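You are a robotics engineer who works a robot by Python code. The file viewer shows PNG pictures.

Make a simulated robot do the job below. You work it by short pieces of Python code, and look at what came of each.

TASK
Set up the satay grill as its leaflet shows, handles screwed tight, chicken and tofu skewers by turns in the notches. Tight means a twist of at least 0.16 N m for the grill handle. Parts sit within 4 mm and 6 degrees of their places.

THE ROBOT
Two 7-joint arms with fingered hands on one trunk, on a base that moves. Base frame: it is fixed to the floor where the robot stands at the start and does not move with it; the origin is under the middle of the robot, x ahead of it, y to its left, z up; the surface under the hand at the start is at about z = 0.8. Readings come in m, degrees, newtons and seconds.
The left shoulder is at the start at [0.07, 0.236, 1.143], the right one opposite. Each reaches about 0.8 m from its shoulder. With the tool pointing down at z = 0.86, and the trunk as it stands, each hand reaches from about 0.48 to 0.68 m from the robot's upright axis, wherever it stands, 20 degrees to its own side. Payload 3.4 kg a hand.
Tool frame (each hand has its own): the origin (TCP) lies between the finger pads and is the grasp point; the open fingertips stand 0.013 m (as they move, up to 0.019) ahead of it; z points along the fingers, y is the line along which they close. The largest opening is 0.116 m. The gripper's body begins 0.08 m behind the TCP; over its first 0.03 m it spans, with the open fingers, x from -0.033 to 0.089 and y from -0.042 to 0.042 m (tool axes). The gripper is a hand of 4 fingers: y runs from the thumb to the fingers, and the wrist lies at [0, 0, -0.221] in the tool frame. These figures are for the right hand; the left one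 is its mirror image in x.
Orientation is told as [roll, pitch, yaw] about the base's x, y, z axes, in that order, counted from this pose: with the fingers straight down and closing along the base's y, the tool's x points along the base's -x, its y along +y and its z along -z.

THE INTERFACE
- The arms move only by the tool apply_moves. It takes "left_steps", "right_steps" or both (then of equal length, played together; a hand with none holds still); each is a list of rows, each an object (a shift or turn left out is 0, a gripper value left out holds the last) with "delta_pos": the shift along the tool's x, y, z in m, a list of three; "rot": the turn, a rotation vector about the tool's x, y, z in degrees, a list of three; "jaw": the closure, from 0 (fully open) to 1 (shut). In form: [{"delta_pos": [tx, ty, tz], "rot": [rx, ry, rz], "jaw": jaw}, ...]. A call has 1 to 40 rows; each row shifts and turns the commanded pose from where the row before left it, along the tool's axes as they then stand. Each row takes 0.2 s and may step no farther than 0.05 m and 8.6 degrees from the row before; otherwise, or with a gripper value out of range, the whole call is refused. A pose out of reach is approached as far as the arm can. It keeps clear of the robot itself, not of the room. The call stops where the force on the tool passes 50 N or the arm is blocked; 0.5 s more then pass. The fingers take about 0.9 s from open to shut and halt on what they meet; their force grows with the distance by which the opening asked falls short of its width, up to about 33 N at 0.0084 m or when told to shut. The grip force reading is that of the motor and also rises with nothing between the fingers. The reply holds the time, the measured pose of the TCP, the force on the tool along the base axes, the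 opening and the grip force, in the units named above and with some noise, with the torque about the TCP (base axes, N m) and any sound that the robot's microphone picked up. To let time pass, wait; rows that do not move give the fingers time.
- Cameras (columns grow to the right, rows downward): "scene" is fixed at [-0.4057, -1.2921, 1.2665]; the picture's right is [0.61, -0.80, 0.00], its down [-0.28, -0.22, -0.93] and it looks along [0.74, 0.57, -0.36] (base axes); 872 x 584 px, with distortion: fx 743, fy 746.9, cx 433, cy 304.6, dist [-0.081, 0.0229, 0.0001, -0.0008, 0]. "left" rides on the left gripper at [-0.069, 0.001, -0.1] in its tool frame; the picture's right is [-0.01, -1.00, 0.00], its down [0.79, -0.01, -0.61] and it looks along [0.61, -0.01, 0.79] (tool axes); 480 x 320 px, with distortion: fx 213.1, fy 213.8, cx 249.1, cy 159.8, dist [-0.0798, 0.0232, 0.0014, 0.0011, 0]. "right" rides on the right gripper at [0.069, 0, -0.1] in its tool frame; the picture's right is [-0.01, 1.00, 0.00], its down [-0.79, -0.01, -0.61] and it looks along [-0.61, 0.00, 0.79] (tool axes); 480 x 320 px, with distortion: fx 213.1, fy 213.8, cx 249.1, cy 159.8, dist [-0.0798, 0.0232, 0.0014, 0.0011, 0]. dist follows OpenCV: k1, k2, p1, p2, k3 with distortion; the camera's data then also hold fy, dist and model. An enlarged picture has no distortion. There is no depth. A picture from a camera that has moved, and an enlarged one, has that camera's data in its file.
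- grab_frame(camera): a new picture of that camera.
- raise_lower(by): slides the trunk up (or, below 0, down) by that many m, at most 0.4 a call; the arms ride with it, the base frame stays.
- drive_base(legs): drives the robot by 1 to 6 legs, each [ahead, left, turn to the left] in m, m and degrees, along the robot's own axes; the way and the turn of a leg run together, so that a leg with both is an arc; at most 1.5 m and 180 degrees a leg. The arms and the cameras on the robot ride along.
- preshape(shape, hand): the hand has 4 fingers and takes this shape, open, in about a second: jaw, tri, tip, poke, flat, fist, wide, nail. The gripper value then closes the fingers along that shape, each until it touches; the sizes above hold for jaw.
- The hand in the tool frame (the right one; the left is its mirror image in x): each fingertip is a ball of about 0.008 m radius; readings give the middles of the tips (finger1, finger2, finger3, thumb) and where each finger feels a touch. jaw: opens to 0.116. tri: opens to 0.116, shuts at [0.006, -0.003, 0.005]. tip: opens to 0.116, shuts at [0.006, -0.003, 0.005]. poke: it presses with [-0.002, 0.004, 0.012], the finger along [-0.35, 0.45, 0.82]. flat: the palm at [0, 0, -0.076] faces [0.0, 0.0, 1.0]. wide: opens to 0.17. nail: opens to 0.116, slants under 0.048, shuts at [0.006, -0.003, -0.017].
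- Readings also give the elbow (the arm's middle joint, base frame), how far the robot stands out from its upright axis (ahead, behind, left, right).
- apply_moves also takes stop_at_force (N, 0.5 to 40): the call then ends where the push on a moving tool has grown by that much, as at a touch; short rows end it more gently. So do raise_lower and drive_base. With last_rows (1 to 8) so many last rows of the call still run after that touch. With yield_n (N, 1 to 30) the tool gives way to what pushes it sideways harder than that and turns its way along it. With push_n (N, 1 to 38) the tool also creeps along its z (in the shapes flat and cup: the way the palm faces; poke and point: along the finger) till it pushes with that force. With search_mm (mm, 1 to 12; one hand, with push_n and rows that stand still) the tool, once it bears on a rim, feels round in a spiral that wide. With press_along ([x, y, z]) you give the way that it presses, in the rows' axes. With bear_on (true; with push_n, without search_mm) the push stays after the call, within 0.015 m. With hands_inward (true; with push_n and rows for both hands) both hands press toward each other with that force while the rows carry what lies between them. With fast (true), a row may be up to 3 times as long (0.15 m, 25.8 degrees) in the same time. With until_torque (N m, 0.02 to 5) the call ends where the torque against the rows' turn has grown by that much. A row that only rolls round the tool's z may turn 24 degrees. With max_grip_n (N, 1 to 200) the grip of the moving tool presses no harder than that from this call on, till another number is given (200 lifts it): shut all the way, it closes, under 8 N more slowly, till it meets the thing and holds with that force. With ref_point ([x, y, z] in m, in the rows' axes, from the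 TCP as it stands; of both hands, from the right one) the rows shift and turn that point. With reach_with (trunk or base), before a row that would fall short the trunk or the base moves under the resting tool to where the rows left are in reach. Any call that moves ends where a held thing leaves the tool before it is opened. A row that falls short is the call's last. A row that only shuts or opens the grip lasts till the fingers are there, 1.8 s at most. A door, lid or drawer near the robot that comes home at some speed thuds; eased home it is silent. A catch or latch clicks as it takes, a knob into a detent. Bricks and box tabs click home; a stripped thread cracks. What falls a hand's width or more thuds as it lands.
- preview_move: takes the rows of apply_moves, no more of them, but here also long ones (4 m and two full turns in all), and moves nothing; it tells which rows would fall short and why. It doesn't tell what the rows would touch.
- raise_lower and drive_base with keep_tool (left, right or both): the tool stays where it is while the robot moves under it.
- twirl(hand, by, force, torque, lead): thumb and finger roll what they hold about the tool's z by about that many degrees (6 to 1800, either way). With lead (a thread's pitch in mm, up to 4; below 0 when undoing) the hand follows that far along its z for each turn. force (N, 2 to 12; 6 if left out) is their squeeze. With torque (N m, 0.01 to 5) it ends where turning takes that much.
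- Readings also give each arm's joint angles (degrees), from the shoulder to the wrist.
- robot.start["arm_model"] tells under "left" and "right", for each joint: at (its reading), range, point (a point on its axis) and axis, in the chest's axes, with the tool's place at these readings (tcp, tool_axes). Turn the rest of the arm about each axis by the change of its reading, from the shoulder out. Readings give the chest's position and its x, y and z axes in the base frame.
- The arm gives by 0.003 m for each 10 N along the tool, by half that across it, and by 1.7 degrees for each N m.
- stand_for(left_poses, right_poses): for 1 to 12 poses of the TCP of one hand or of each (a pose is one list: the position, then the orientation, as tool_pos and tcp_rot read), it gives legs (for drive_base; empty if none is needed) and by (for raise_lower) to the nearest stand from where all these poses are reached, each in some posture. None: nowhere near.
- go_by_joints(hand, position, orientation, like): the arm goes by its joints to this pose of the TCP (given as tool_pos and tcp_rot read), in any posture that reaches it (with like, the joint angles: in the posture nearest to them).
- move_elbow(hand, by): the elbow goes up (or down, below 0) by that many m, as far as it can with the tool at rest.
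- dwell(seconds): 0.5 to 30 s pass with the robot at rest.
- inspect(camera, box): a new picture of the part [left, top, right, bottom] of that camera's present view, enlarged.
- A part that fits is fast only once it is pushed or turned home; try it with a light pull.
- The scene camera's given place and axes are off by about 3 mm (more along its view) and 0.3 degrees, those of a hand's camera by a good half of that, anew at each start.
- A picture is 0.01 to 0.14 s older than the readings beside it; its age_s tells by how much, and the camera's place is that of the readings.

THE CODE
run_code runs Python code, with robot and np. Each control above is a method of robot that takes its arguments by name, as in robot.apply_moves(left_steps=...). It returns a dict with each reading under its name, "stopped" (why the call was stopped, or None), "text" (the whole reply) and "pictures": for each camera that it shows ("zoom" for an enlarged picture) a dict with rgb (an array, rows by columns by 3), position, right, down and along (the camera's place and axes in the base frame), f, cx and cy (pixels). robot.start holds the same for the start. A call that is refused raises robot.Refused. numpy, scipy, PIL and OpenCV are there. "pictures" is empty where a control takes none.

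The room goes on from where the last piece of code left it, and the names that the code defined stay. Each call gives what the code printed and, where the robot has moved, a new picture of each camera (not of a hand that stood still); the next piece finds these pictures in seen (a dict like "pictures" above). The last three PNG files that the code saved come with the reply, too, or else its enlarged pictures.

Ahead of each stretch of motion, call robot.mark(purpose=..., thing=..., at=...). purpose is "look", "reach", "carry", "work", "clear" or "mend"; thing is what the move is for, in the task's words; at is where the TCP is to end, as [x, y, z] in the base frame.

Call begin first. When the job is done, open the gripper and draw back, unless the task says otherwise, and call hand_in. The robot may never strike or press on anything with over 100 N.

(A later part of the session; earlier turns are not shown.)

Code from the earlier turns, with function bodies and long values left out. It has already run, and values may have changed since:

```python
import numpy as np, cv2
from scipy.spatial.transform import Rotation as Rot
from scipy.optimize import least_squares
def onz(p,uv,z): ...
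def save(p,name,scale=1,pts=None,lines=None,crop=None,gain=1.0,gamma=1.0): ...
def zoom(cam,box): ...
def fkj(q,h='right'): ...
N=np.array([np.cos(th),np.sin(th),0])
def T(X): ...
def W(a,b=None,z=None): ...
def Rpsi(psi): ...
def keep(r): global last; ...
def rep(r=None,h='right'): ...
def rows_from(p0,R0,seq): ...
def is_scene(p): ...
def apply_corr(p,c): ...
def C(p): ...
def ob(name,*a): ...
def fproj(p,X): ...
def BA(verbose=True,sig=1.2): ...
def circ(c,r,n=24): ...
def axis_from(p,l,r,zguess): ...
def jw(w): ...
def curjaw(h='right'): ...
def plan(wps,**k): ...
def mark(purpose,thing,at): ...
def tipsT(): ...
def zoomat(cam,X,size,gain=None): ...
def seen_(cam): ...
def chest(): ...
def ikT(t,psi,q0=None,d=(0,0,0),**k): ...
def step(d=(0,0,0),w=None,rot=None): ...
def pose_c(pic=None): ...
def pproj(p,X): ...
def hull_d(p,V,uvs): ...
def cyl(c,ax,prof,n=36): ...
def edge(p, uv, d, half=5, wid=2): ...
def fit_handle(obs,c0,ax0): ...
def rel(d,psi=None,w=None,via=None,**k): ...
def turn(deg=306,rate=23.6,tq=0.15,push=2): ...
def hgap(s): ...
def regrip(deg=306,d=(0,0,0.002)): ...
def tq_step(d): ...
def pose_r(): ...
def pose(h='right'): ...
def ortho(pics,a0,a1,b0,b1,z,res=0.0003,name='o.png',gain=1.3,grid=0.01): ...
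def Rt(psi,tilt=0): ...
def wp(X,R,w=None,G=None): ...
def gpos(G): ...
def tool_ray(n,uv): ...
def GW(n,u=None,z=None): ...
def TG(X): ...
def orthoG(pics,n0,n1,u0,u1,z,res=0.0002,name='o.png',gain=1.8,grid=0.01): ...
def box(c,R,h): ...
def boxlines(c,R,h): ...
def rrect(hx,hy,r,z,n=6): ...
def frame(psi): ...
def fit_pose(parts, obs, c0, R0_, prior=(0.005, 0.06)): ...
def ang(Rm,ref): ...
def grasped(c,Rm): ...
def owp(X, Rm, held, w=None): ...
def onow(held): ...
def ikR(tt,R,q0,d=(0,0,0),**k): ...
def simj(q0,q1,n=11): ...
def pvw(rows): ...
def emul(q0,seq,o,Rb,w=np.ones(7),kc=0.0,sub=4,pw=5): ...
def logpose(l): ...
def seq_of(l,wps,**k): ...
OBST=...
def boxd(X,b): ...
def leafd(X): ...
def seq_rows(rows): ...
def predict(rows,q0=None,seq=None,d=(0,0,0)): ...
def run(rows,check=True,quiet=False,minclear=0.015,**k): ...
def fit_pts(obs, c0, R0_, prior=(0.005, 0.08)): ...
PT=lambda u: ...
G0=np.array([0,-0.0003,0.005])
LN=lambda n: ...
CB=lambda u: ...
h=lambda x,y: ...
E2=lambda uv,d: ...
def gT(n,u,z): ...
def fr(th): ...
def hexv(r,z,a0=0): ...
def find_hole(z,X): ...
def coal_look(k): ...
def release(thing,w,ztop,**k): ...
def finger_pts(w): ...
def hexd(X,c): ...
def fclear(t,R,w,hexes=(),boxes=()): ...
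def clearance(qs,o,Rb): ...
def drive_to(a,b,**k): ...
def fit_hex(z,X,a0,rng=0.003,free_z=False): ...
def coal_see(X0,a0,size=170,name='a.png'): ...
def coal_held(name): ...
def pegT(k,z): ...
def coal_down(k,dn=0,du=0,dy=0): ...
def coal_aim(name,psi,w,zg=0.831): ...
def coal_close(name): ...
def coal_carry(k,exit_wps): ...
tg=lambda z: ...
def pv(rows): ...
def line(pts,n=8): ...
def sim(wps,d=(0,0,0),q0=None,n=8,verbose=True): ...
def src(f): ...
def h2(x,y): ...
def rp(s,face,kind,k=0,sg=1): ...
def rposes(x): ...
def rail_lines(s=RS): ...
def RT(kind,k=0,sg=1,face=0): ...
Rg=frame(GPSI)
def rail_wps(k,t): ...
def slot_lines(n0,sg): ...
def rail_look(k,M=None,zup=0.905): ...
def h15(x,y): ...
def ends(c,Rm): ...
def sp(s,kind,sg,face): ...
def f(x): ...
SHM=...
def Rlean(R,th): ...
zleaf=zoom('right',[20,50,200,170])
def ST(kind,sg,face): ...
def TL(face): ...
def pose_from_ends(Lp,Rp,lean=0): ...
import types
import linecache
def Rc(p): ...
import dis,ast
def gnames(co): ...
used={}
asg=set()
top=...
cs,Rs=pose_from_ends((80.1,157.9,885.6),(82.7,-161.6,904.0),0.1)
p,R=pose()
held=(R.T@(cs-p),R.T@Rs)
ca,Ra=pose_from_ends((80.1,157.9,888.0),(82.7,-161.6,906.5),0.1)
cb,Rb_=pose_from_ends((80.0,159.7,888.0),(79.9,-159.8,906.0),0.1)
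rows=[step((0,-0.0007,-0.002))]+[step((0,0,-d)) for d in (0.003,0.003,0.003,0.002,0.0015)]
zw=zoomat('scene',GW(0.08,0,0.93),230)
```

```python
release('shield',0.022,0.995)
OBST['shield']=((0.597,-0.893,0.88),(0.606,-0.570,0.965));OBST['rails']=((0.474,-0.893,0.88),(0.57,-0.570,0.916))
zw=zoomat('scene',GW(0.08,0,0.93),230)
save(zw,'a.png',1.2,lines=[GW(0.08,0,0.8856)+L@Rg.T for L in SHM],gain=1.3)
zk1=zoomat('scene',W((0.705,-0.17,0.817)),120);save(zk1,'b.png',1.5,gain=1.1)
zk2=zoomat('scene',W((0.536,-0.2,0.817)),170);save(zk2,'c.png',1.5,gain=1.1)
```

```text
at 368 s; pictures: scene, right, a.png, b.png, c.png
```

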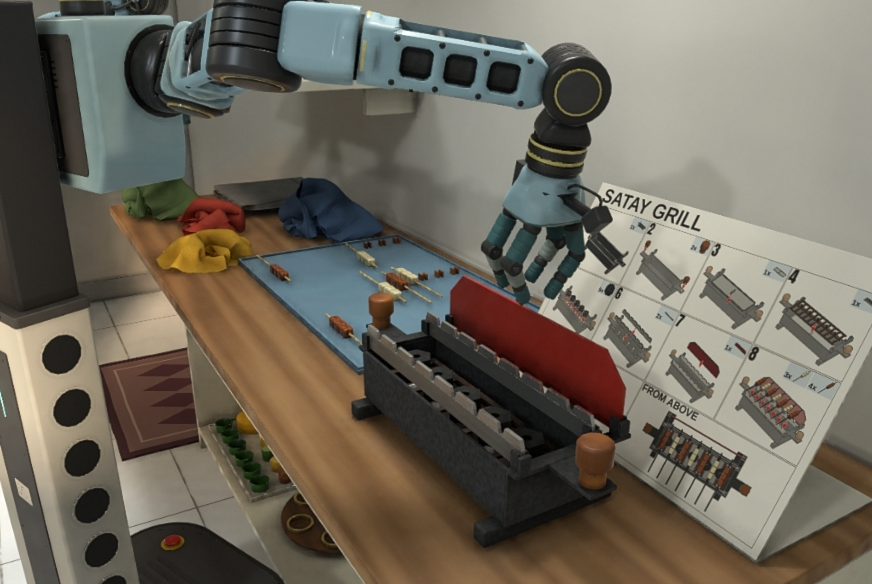

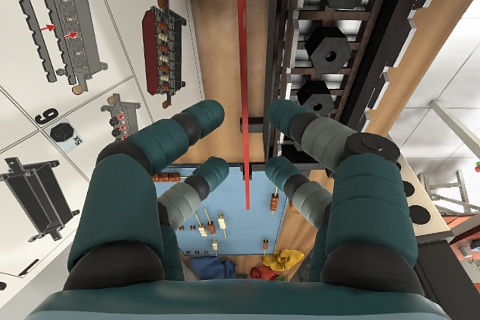

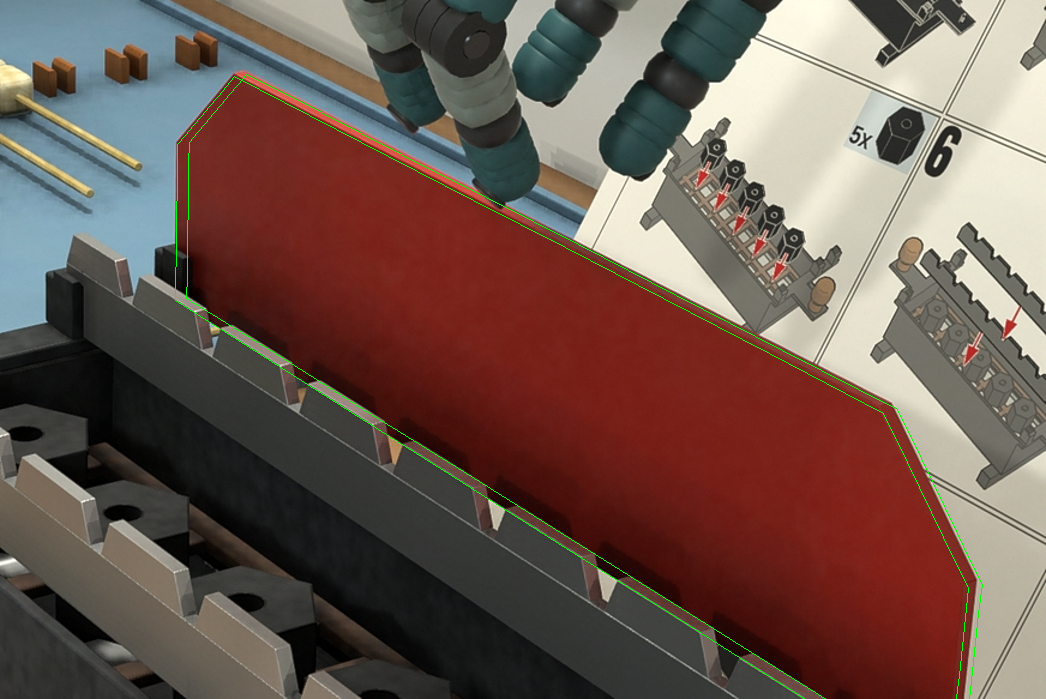

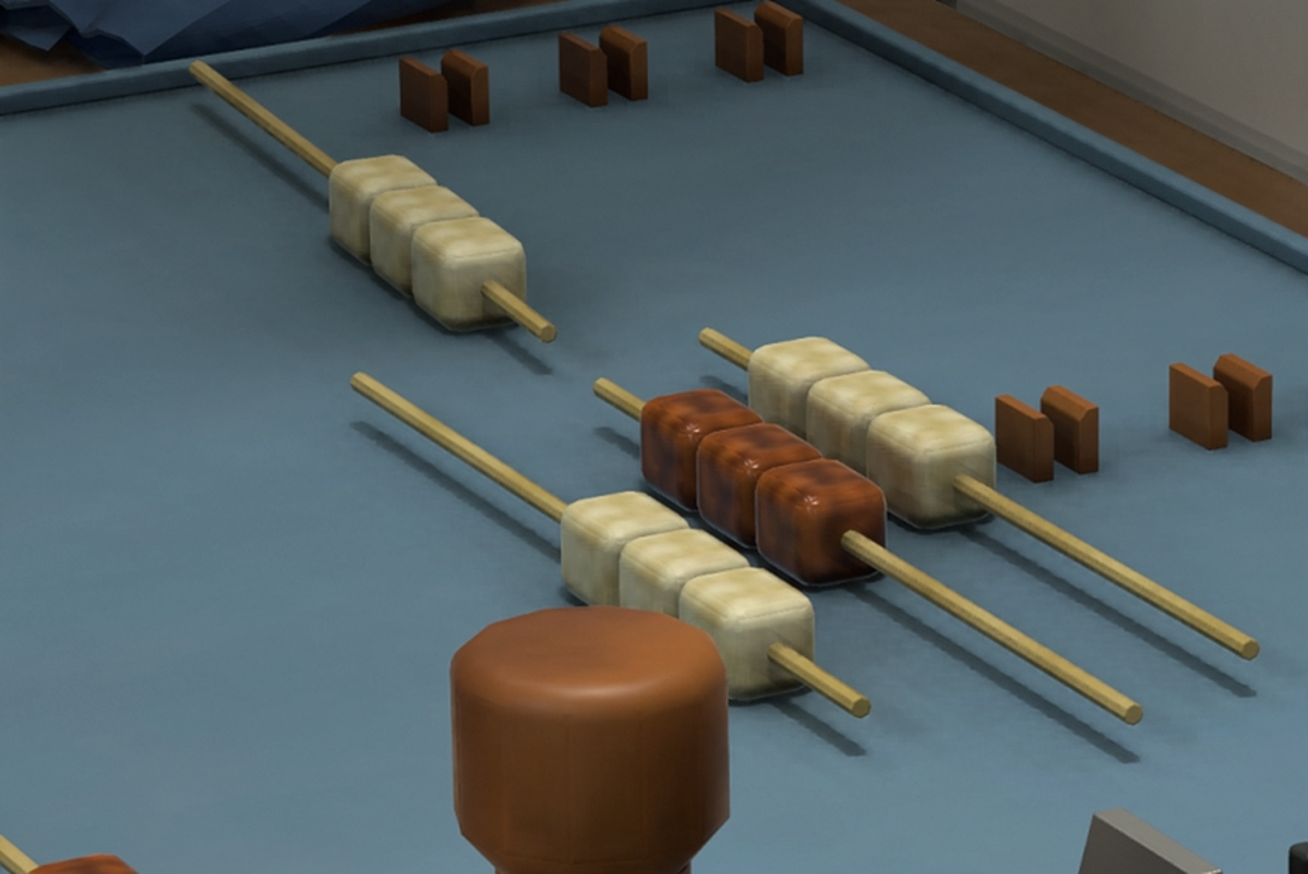

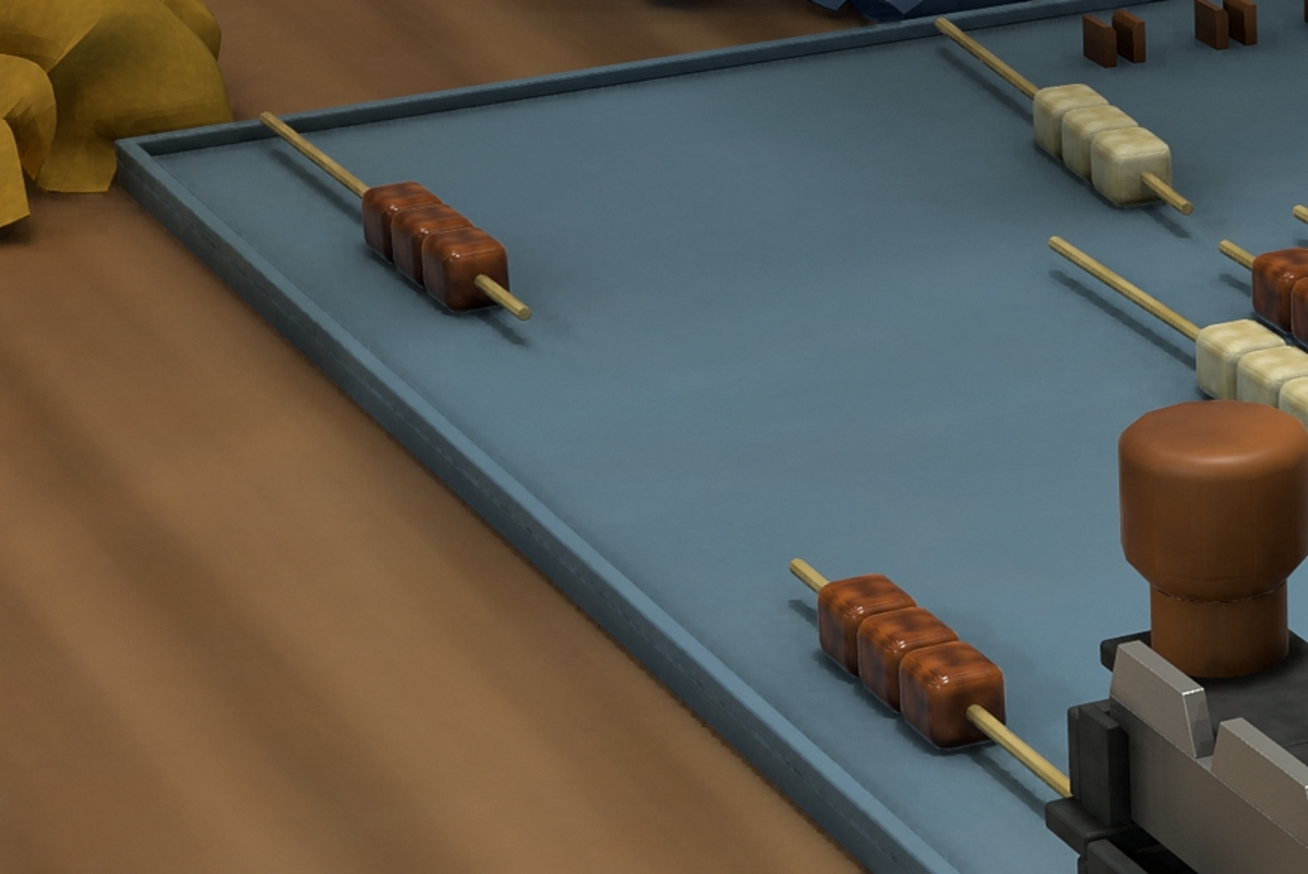

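```python
ZS=0.8175
def Tz(pic,uv,z=ZS): return T(onz(pic,h15(*uv),z))
M_={'tofu3':(zk1,(548,333),(196,68),(489,290)),'tofu2':(zk1,(705,334),(1249,649),(962,484)),'chicken3':(zk1,(601,386),(1132,714),(849,540)),'tofu1':(zk1,(861,707),(357,380),(776,653)),'chicken2':(zk2,(524,313),(266,118),(481,281)),'chicken1':(zk2,(795,565),(1068,789),(974,713)),'chicken4':(C(25),(1023,517),(285,686),(654,603))}
SK={}
for k,(pic,tip,end,ent) in M_.items():
    A,B,E_=Tz(pic,tip),Tz(pic,end),Tz(pic,ent);d=(A-B)/np.linalg.norm(A-B);yaw=np.degrees(np.arctan2(d[1],d[0]))
    SK[k]=(A-d*0.0602,yaw);print(k,'tip',A.round(4),'len %.4f'%np.linalg.norm(A-B),'entry from tip %.4f'%((A-E_)@d),'yaw %.1f'%yaw,'centre',SK[k][0].round(4))
print('holder',[Tz(zk1,uv,0.809).round(4) for uv in [(997,464),(1035,481),(1053,478),(1098,469)]])
print('rim',[Tz(zk2,uv,0.8135).round(4) for uv in [(150,155),(960,870),(918,870)]])
def sk_lines(w=0.0085,l=0.0102,pit=0.0215,tip=0.0602,L=0.1855):
    out=[np.array([[tip,0,0],[tip-L,0,0]])]
    for k in (-1,0,1): out+=boxlines(np.array([k*pit,0,0]),np.eye(3),np.array([l,w,w]))
    return out
SKM=sk_lines()
def sk_world(k): return [W(SK[k][0])+L@frame(SK[k][1]).T for L in SKM]
save(zk1,'a.png',1.5,lines=sum([sk_world(k) for k in SK],[]),gain=1.1)
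save(zleaf,'b.png',2,gain=1.2)
zl2=zoom('scene',[635,400,765,520]);save(zl2,'c.png',1.5)
```

```text
tofu3 tip [ 0.7134 -0.1107  0.8175] len 0.1851 entry from tip 0.0277 yaw -94.1 centre [ 0.7177 -0.0506  0.8175]
tofu2 tip [ 0.7375 -0.1249  0.8175] len 0.1860 entry from tip 0.0935 yaw 90.7 centre [ 0.7383 -0.1851  0.8175]
chicken3 tip [ 0.7085 -0.1419  0.8175] len 0.1851 entry from tip 0.0919 yaw 90.2 centre [ 0.7087 -0.2021  0.8175]
tofu1 tip [ 0.6737 -0.3033  0.8175] len 0.1854 entry from tip 0.0280 yaw -89.7 centre [ 0.6734 -0.2431  0.8175]
chicken2 tip [ 0.5394 -0.1046  0.8175] len 0.1838 entry from tip 0.0278 yaw -88.3 centre [ 0.5377 -0.0444  0.8175]
chicken1 tip [ 0.5334 -0.2887  0.8175] len 0.1355 entry from tip 0.0922 yaw 90.5 centre [ 0.5339 -0.3489  0.8175]
chicken4 tip [ 0.8308 -0.4613  0.8175] len 0.1759 entry from tip 0.0915 yaw -0.1 centre [ 0.7706 -0.4613  0.8175]
holder [array([ 0.7604, -0.1909,  0.809 ]), array([ 0.7618, -0.2019,  0.809 ]), array([ 0.7653, -0.202 ,  0.809 ]), array([ 0.7744, -0.2018,  0.809 ])]
rim [array([0.5011, 0.0749, 0.8135]), array([ 0.5043, -0.4402,  0.8135]), array([ 0.4974, -0.4362,  0.8135])]
at 368 s; pictures: a.png, b.png, c.png
```

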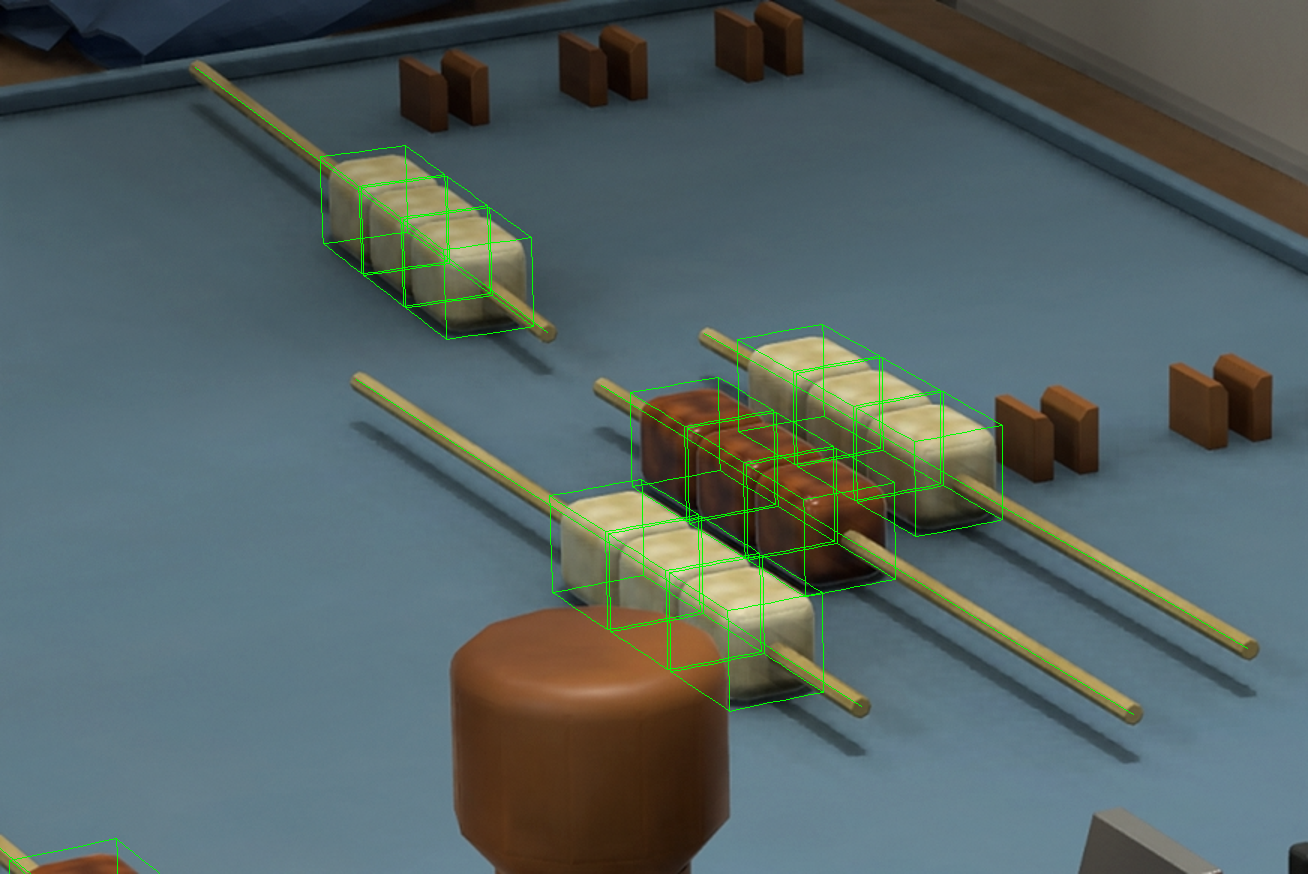

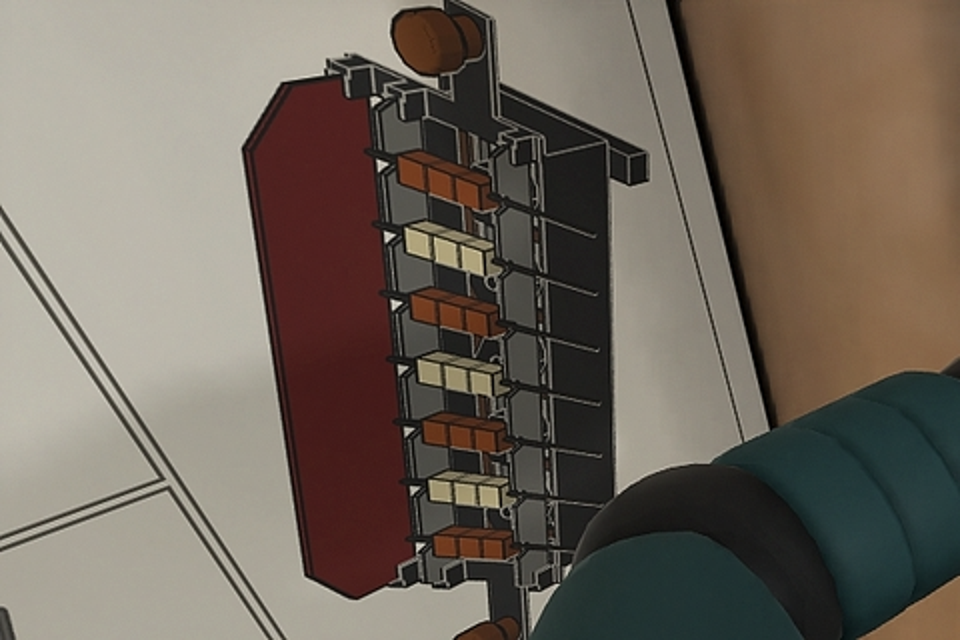

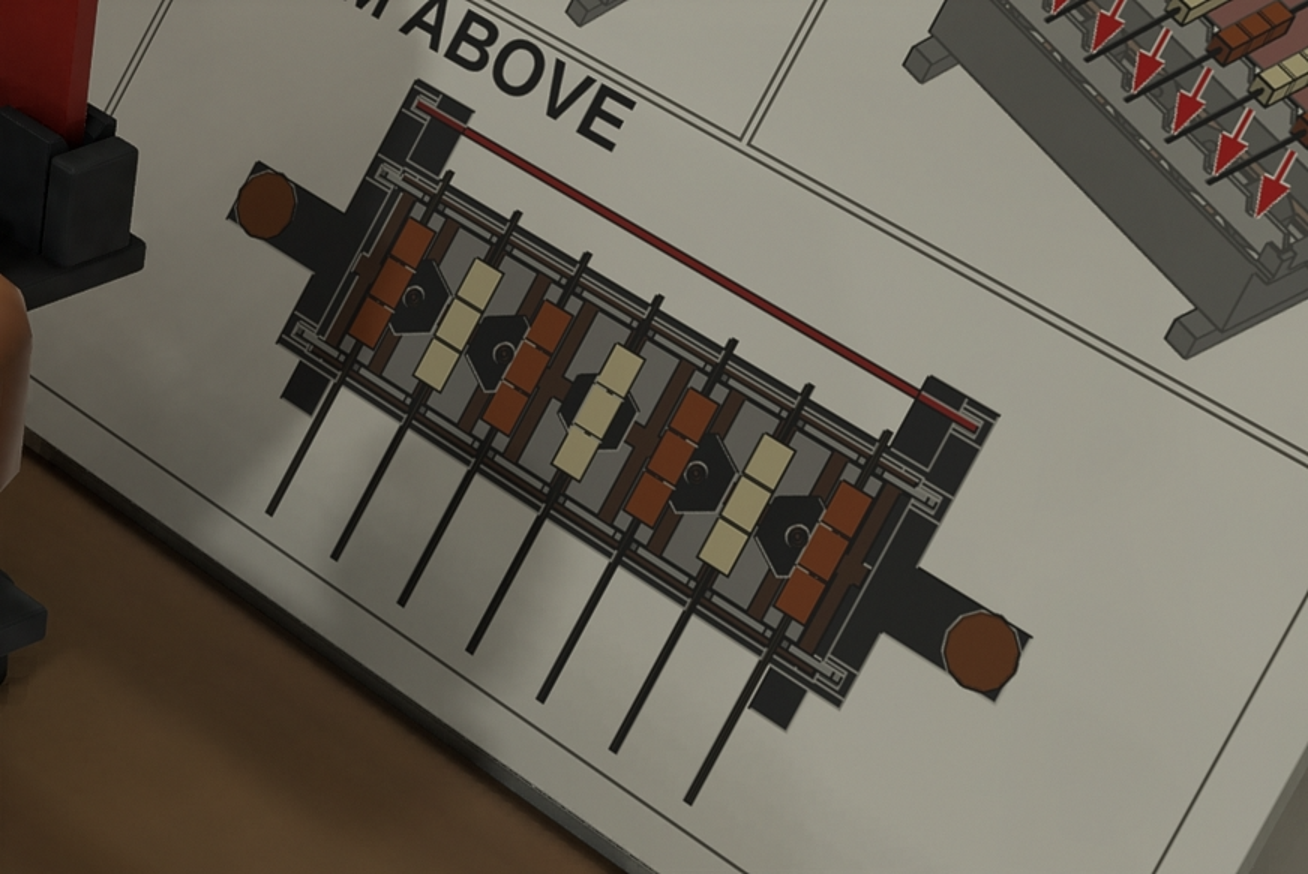

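```python
def sk_R(name,flip):
    # tool orientation for a skewer; flip=False: camera on the handle side
    return Rpsi(SK[name][1]+(180 if flip else 0))
def sk_view(c,Rm,size=230,name='a.png',extra=[]):
    z=zoomat('right',c,size);save(z,name,2,lines=[c+L@Rm.T for L in SKM]+extra,gain=1.3);return z
nm='chicken4';c_=SK[nm][0]
mark('reach','chicken skewer',(c_[0],c_[1],0.824))
rows=plan([((0.63,-0.68,1.005),Rt(80,-8),0.024),((0.70,-0.53,0.975),35,0.024),wp((c_[0],c_[1]+0.001,0.89),0,0.024,G0),wp((c_[0],c_[1]+0.001,0.846),0,0.024,G0)],blend=0.025)
run(rows)
p,R=pose_c();print(T(p+R@G0))
za=sk_view(W(c_),frame(SK[nm][1]),300)
```

```text
pred q [46, 82, -65, 89, -95, 72, 119] elbow [ 0.502 -0.572  1.171] err 0.0 clear {'table': (0.079, 'palm'), 'shield': (0.085, 'cam'), 'leaf': (0.092, 'palm')}
t 371.6 stop None T [ 0.7705 -0.4591  0.8491] rp,psi [-0.1  0.3  0.3] F [-0.3  0.1 -1.2] M [-0.009 -0.004  0.   ] w 0.0238 g 0.0
  q [45.6, 82.0, -64.5, 88.7, -95.4, 71.5, 118.5] elbow [ 0.504 -0.571  1.172] chest z 1.2068
  | right joints allow a turn about the tool's z of: [50.0, -290.0]
[ 0.7706 -0.4591  0.843 ]
at 372 s; pictures: scene, right, a.png
```

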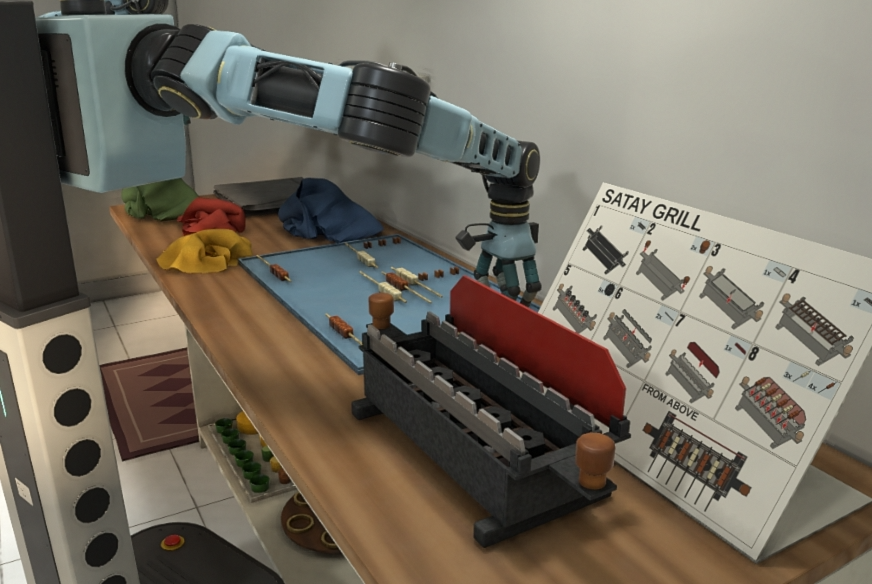

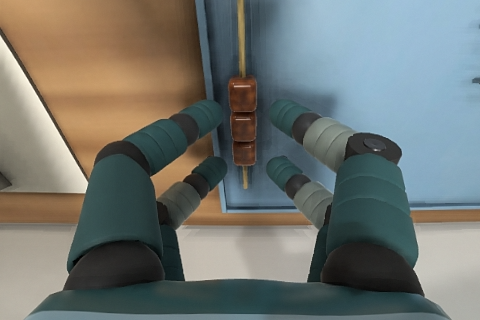

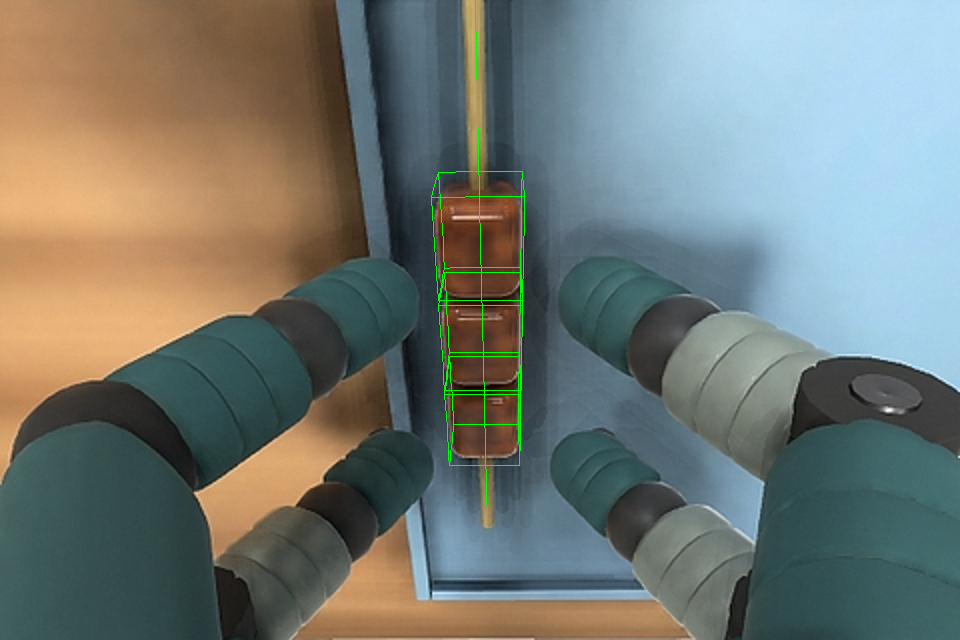

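```python
zz=zoom('right',[170,40,290,120]);save(zz,'a.png',2,gain=1.8)
zy=zoom('right',[200,165,290,225]);save(zy,'b.png',2,gain=1.8)
save(C(25),'c.png',3,crop=(400,310,720,500),gain=1.3)
```

```text
at 372 s; pictures: a.png, b.png, c.png
```

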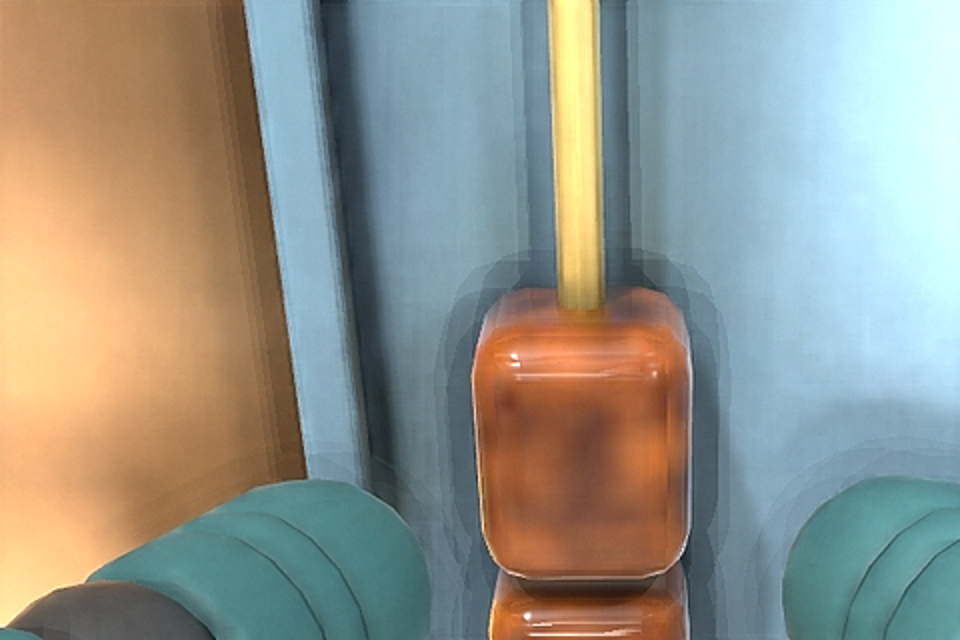

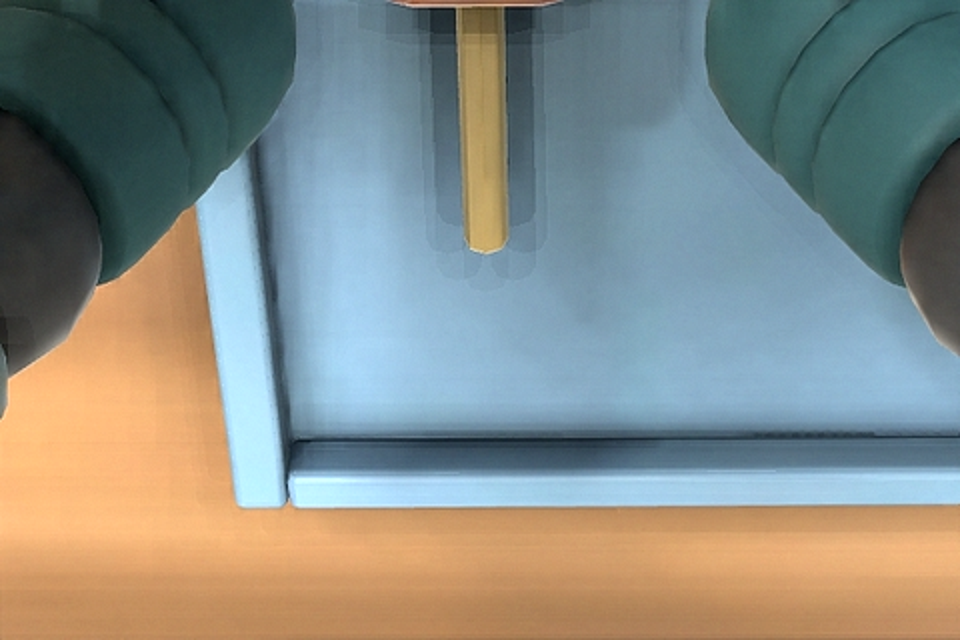

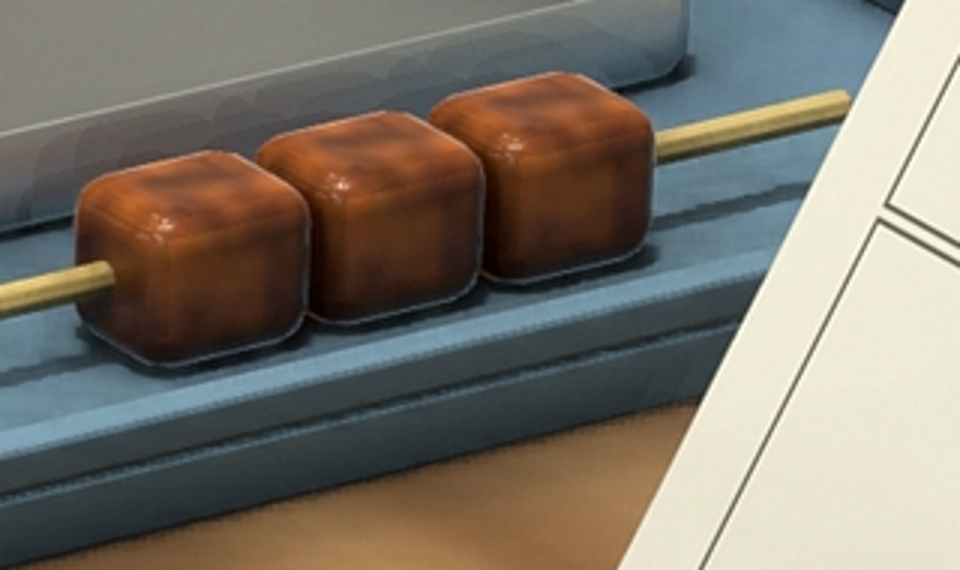

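```python
ZS=0.817
for nm_,pic,uv,z in [('stick',zz,(574,0),ZS),('entry',zz,(582,311),ZS+0.0017),('tip',zy,(486,253),ZS+0.0017),('foodL',zz,(475,440),0.822),('foodR',zz,(692,440),0.822),('rim in',zz,(352,400),0.8137),('rim out',zz,(297,400),0.8137)]:
    print(nm_,T(onz(pic,h2(*uv),z)).round(4))
print(T(p+R@G0), T(pose_r()[0]))
SKM=sk_lines(w=0.008,l=0.0102)
```

```text
stick [ 0.7179 -0.4628  0.817 ]
entry [ 0.7387 -0.4627  0.8187]
tip [ 0.831  -0.4624  0.8187]
foodL [ 0.7476 -0.4713  0.822 ]
foodR [ 0.7477 -0.4541  0.822 ]
rim in [ 0.7471 -0.4821  0.8137]
rim out [ 0.7471 -0.4867  0.8137]
[ 0.7706 -0.4591  0.843 ] [ 0.7705 -0.4591  0.8491]
at 372 s; pictures: none, as the robot has not moved
```

```python
ZS=0.8172;SKM=sk_lines(w=0.0085,l=0.0102)
pc,Rc_=pose_c();p,R=pose();dcam=T(p-pc)
tg=np.array([0.7709,-0.4622,0.8195])+dcam*[1,1,0]
Rk=Rot.from_rotvec(N*np.radians(-7)).as_matrix()@Rpsi(0.15)
rows=plan([wp(tg+[0,0,0.012],Rk,0.0225,G0),wp(tg,Rk,0.021,G0)],v=0.007,acc=0.005,vend=0.002,blend=0.002)
run(rows,stop_at_force=2)
p,R=pose();print(T(p+R@G0))
za=sk_view(W((0.7709,-0.4626,ZS)),frame(0.1),260)
```

```text
pred q [45, 78, -66, 88, -104, 73, 124] elbow [ 0.513 -0.559  1.157] err 0.0 clear {'table': (0.053, 'palm'), 'wall': (0.104, 'palm'), 'shield': (0.114, 'fore')}
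t 373.3 stop None T [ 0.7707 -0.4611  0.8253] rp,psi [-6.9 -0.1  0.3] F [0.3 0.1 0.3] M [ 0.041  0.006 -0.02 ] w 0.0208 g 0.1
  q [45.2, 77.7, -66.2, 87.9, -104.6, 73.1, 124.0] elbow [ 0.514 -0.563  1.155] chest z 1.2068
  | right joints allow a turn about the tool's z of: [40.0, -290.0]
[ 0.7712 -0.4616  0.8202]
at 373 s; pictures: scene, right, a.png
```

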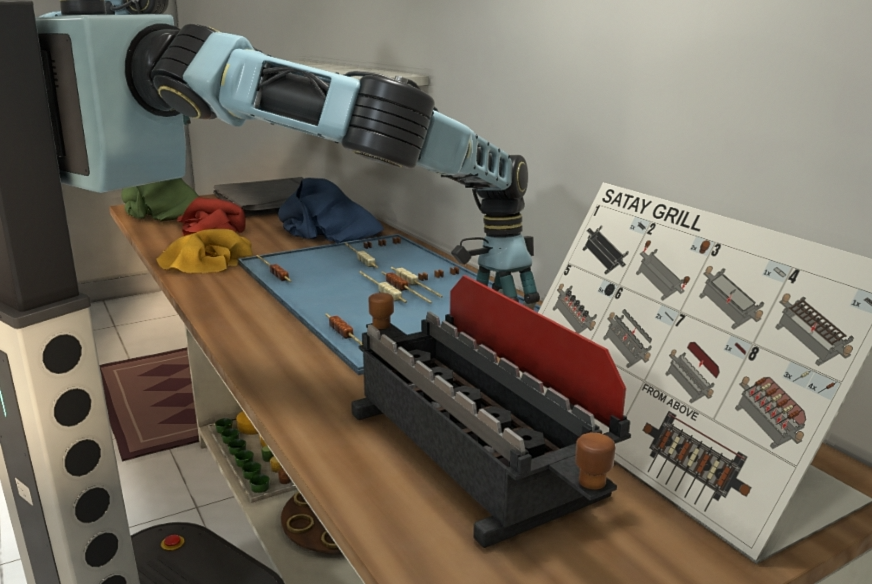

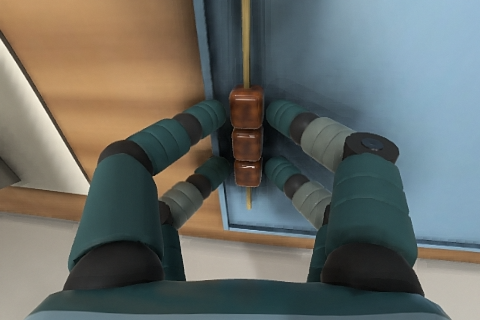

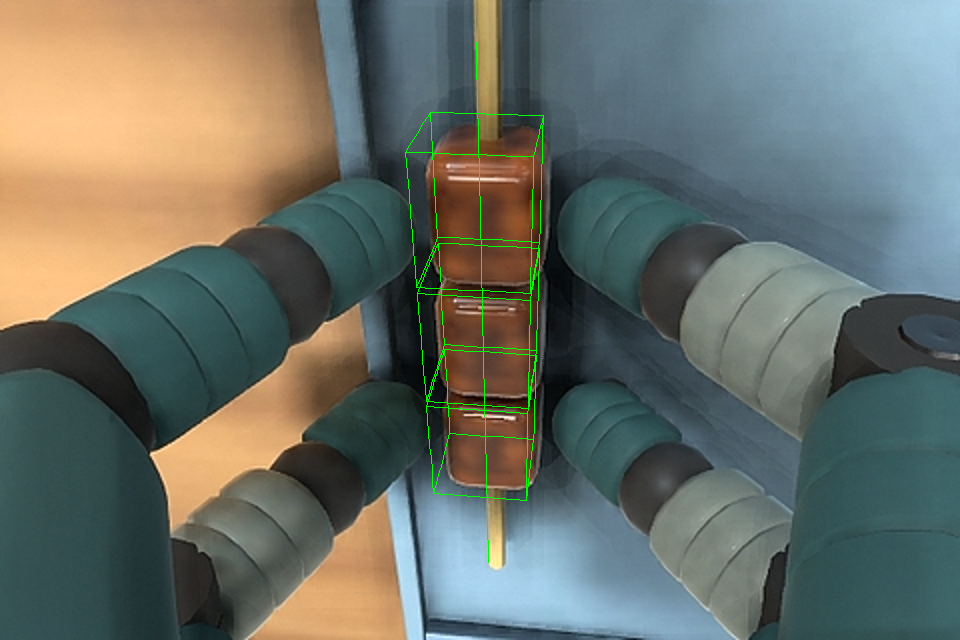

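```python
def sk_fit(pic,pts,c0,R0,prior=(0.004,0.003),free_pitch=False):
    # pts: dict of image points (2x): 'stick' (on the axis), 'eh' / 'et' (top of the stick where it enters the food on the handle / tip side), 'tip', 'end'
    obs=[]
    for k,uv in pts.items():
        if k.startswith('stick'): obs.append((pic,((-0.06,0,0),(0.0,0,0)),h2(*uv)))
        else: obs.append((pic,{'eh':(-0.032,0,0.0017),'et':(0.032,0,0.0017),'tip':(0.0602,0,0.0017),'end':(-0.1253,0,0.0017)}[k],h2(*uv)))
    def f(x):
        Rm=R0@Rot.from_euler('yz',x[3:]).as_matrix();res=[]
        for pic_,X,uv in obs:
            X=np.array(X,float);u=pproj(pic_,c0+x[:3]+np.atleast_2d(X)@Rm.T)
            if X.ndim==1: res+=list(u[0]-uv)
            else:
                d=u[1]-u[0];d/=np.linalg.norm(d);e=np.array(uv)-u[0];res.append(d[0]*e[1]-d[1]*e[0])
        return np.r_[res,x[:3]/prior[0],x[3]/(0.03 if free_pitch else prior[1]),x[4]/0.05]
    s=least_squares(f,np.zeros(5),x_scale=[.001]*3+[.02]*2)
    c=c0+s.x[:3];Rm=R0@Rot.from_euler('yz',s.x[3:]).as_matrix();p,R=pose_c();d=T(Rm[:,0])
    print('res',s.fun[:-5].round(1),'centre',T(c).round(4),'yaw %.2f pitch %.2f'%(np.degrees(np.arctan2(d[1],d[0])),np.degrees(np.arcsin(d[2]))),'off from G0',(T(c-(p+R@G0))*1000).round(1))
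    return c,Rm
c,Rm=sk_fit(za,{'stick':(487,0),'eh':(490,140),'tip':(497,569)},W((0.7709,-0.4626,ZS)),frame(0.1))
```

```text
res [ 0.4 -0.6 -0.   0.1  0.1] centre [ 0.7719 -0.4609  0.8161] yaw 0.39 pitch -0.00 off from G0 [ 0.3  0.4 -3.9]
at 373 s; pictures: none, as the robot has not moved
```

```python
run([step((0,0.0002,-0.001)),step((0,0,-0.001))],check=False,stop_at_force=2,quiet=True)
run([{'jaw':1.0},{'jaw':1.0}],check=False,max_grip_n=10,quiet=True)
if last['right_gripper_force']<7.5: run([{'jaw':1.0},{}],check=False,quiet=True)
rep()
za=sk_view(c,Rm,260)
```

```text
t 374.5 stop stopped in row 2 (right hand): the force on the tool changed by as much as was asked; the commanded pose now lies on the row's line, as far along as the tool got T [ 0.7705 -0.4609  0.8253] rp,psi [-6.9 -0.2  0.3] F [-0.5 -0.8 -0.2] M [-0.021  0.024 -0.02 ] w 0.0209 g 0.0
  q [45.1, 77.8, -66.1, 88.0, -104.7, 73.1, 124.1] elbow [ 0.514 -0.563  1.155] chest z 1.2067
  | right joints allow a turn about the tool's z of: [40.0, -290.0]
  | stopped in row 2 (right hand): the force on the tool changed by as much as was asked; the commanded pose now lies on the row's line, as far along as the tool got
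t 375.7 stop None T [ 0.7704 -0.461   0.8252] rp,psi [-6.9 -0.2  0.3] F [0.3 0.5 0.5] M [ 0.004 -0.009  0.03 ] w 0.0145 g 9.9
  q [45.1, 77.8, -66.1, 88.0, -104.6, 73.1, 124.1] elbow [ 0.514 -0.563  1.155] chest z 1.2068
  | right_touch: [[0.0184, 0.0089, 0.0056], [-0.0187, 0.0106, 0.0035], [-0.0182, -0.0073, 0.0047], [0.0193, -0.008, 0.0034]]
  | right joints allow a turn about the tool's z of: [40.0, -290.0]
at 376 s; pictures: scene, right, a.png
```

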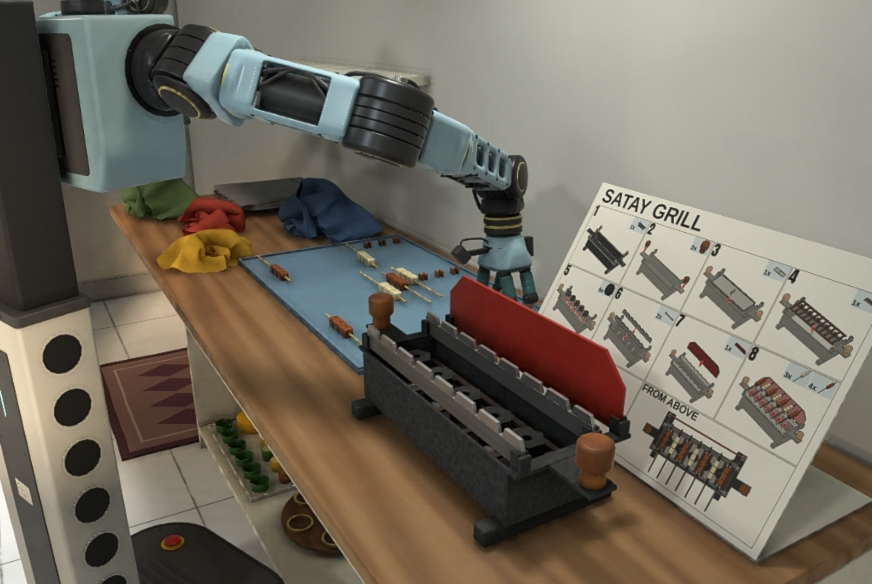

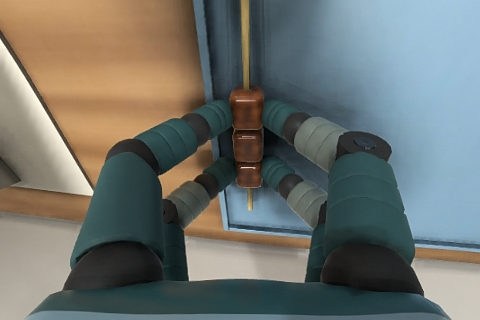

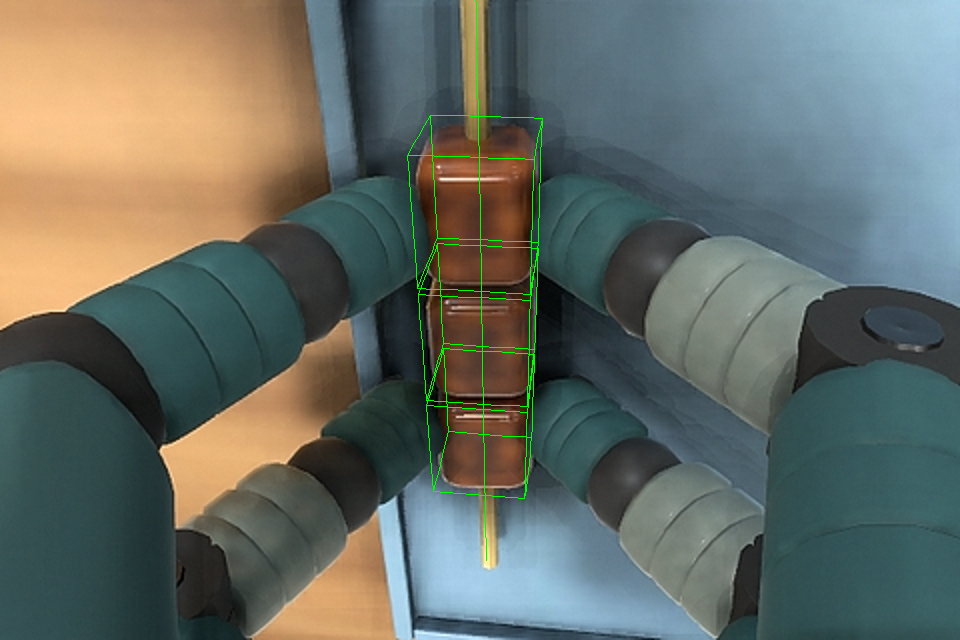

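```python
NOTCH=[-0.126,-0.084,-0.042,0,0.042,0.084,0.126];ZN=0.9072
mark('carry','chicken skewer',gT(0,NOTCH[0],ZN+0.008))
p,R=pose();t=T(p)
held=grasped(c,Rm);print(held)
rows=plan([(t+[0,0.001,0.015],R,None),(t+[-0.005,0.0,0.05],Rpsi(0.3),None)],v=0.02,acc=0.012,vend=0.012,blend=0.005)
run(rows,check=False)
p,R=pose_c()
za=sk_view(p+R@held[0],R@np.array([[-1,0,0],[0,1,0],[0,0,-1.]]),230)
```

```text
(array([-0.0005,  0.0005,  0.0087]), array([[-1.    ,  0.0035, -0.002 ],
       [ 0.0037,  0.9925, -0.1218],
       [ 0.0016, -0.1218, -0.9925]]))
t 377.1 stop None T [ 0.7685 -0.4624  0.8729] rp,psi [-0.1  0.   0.1] F [0.2 0.2 0.4] M [-0.018 -0.008 -0.03 ] w 0.0145 g 9.8
  q [46.4, 84.8, -62.6, 91.6, -94.4, 74.1, 118.8] elbow [ 0.499 -0.578  1.18 ] chest z 1.2068
  | right_touch: [[0.019, 0.0093, 0.0051], [-0.0191, 0.0087, 0.0043], [-0.0187, -0.0077, 0.0039], [0.0187, -0.0088, 0.0026]]
  | right joints allow a turn about the tool's z of: [50.0, -290.0]
at 377 s; pictures: scene, right, a.png
```

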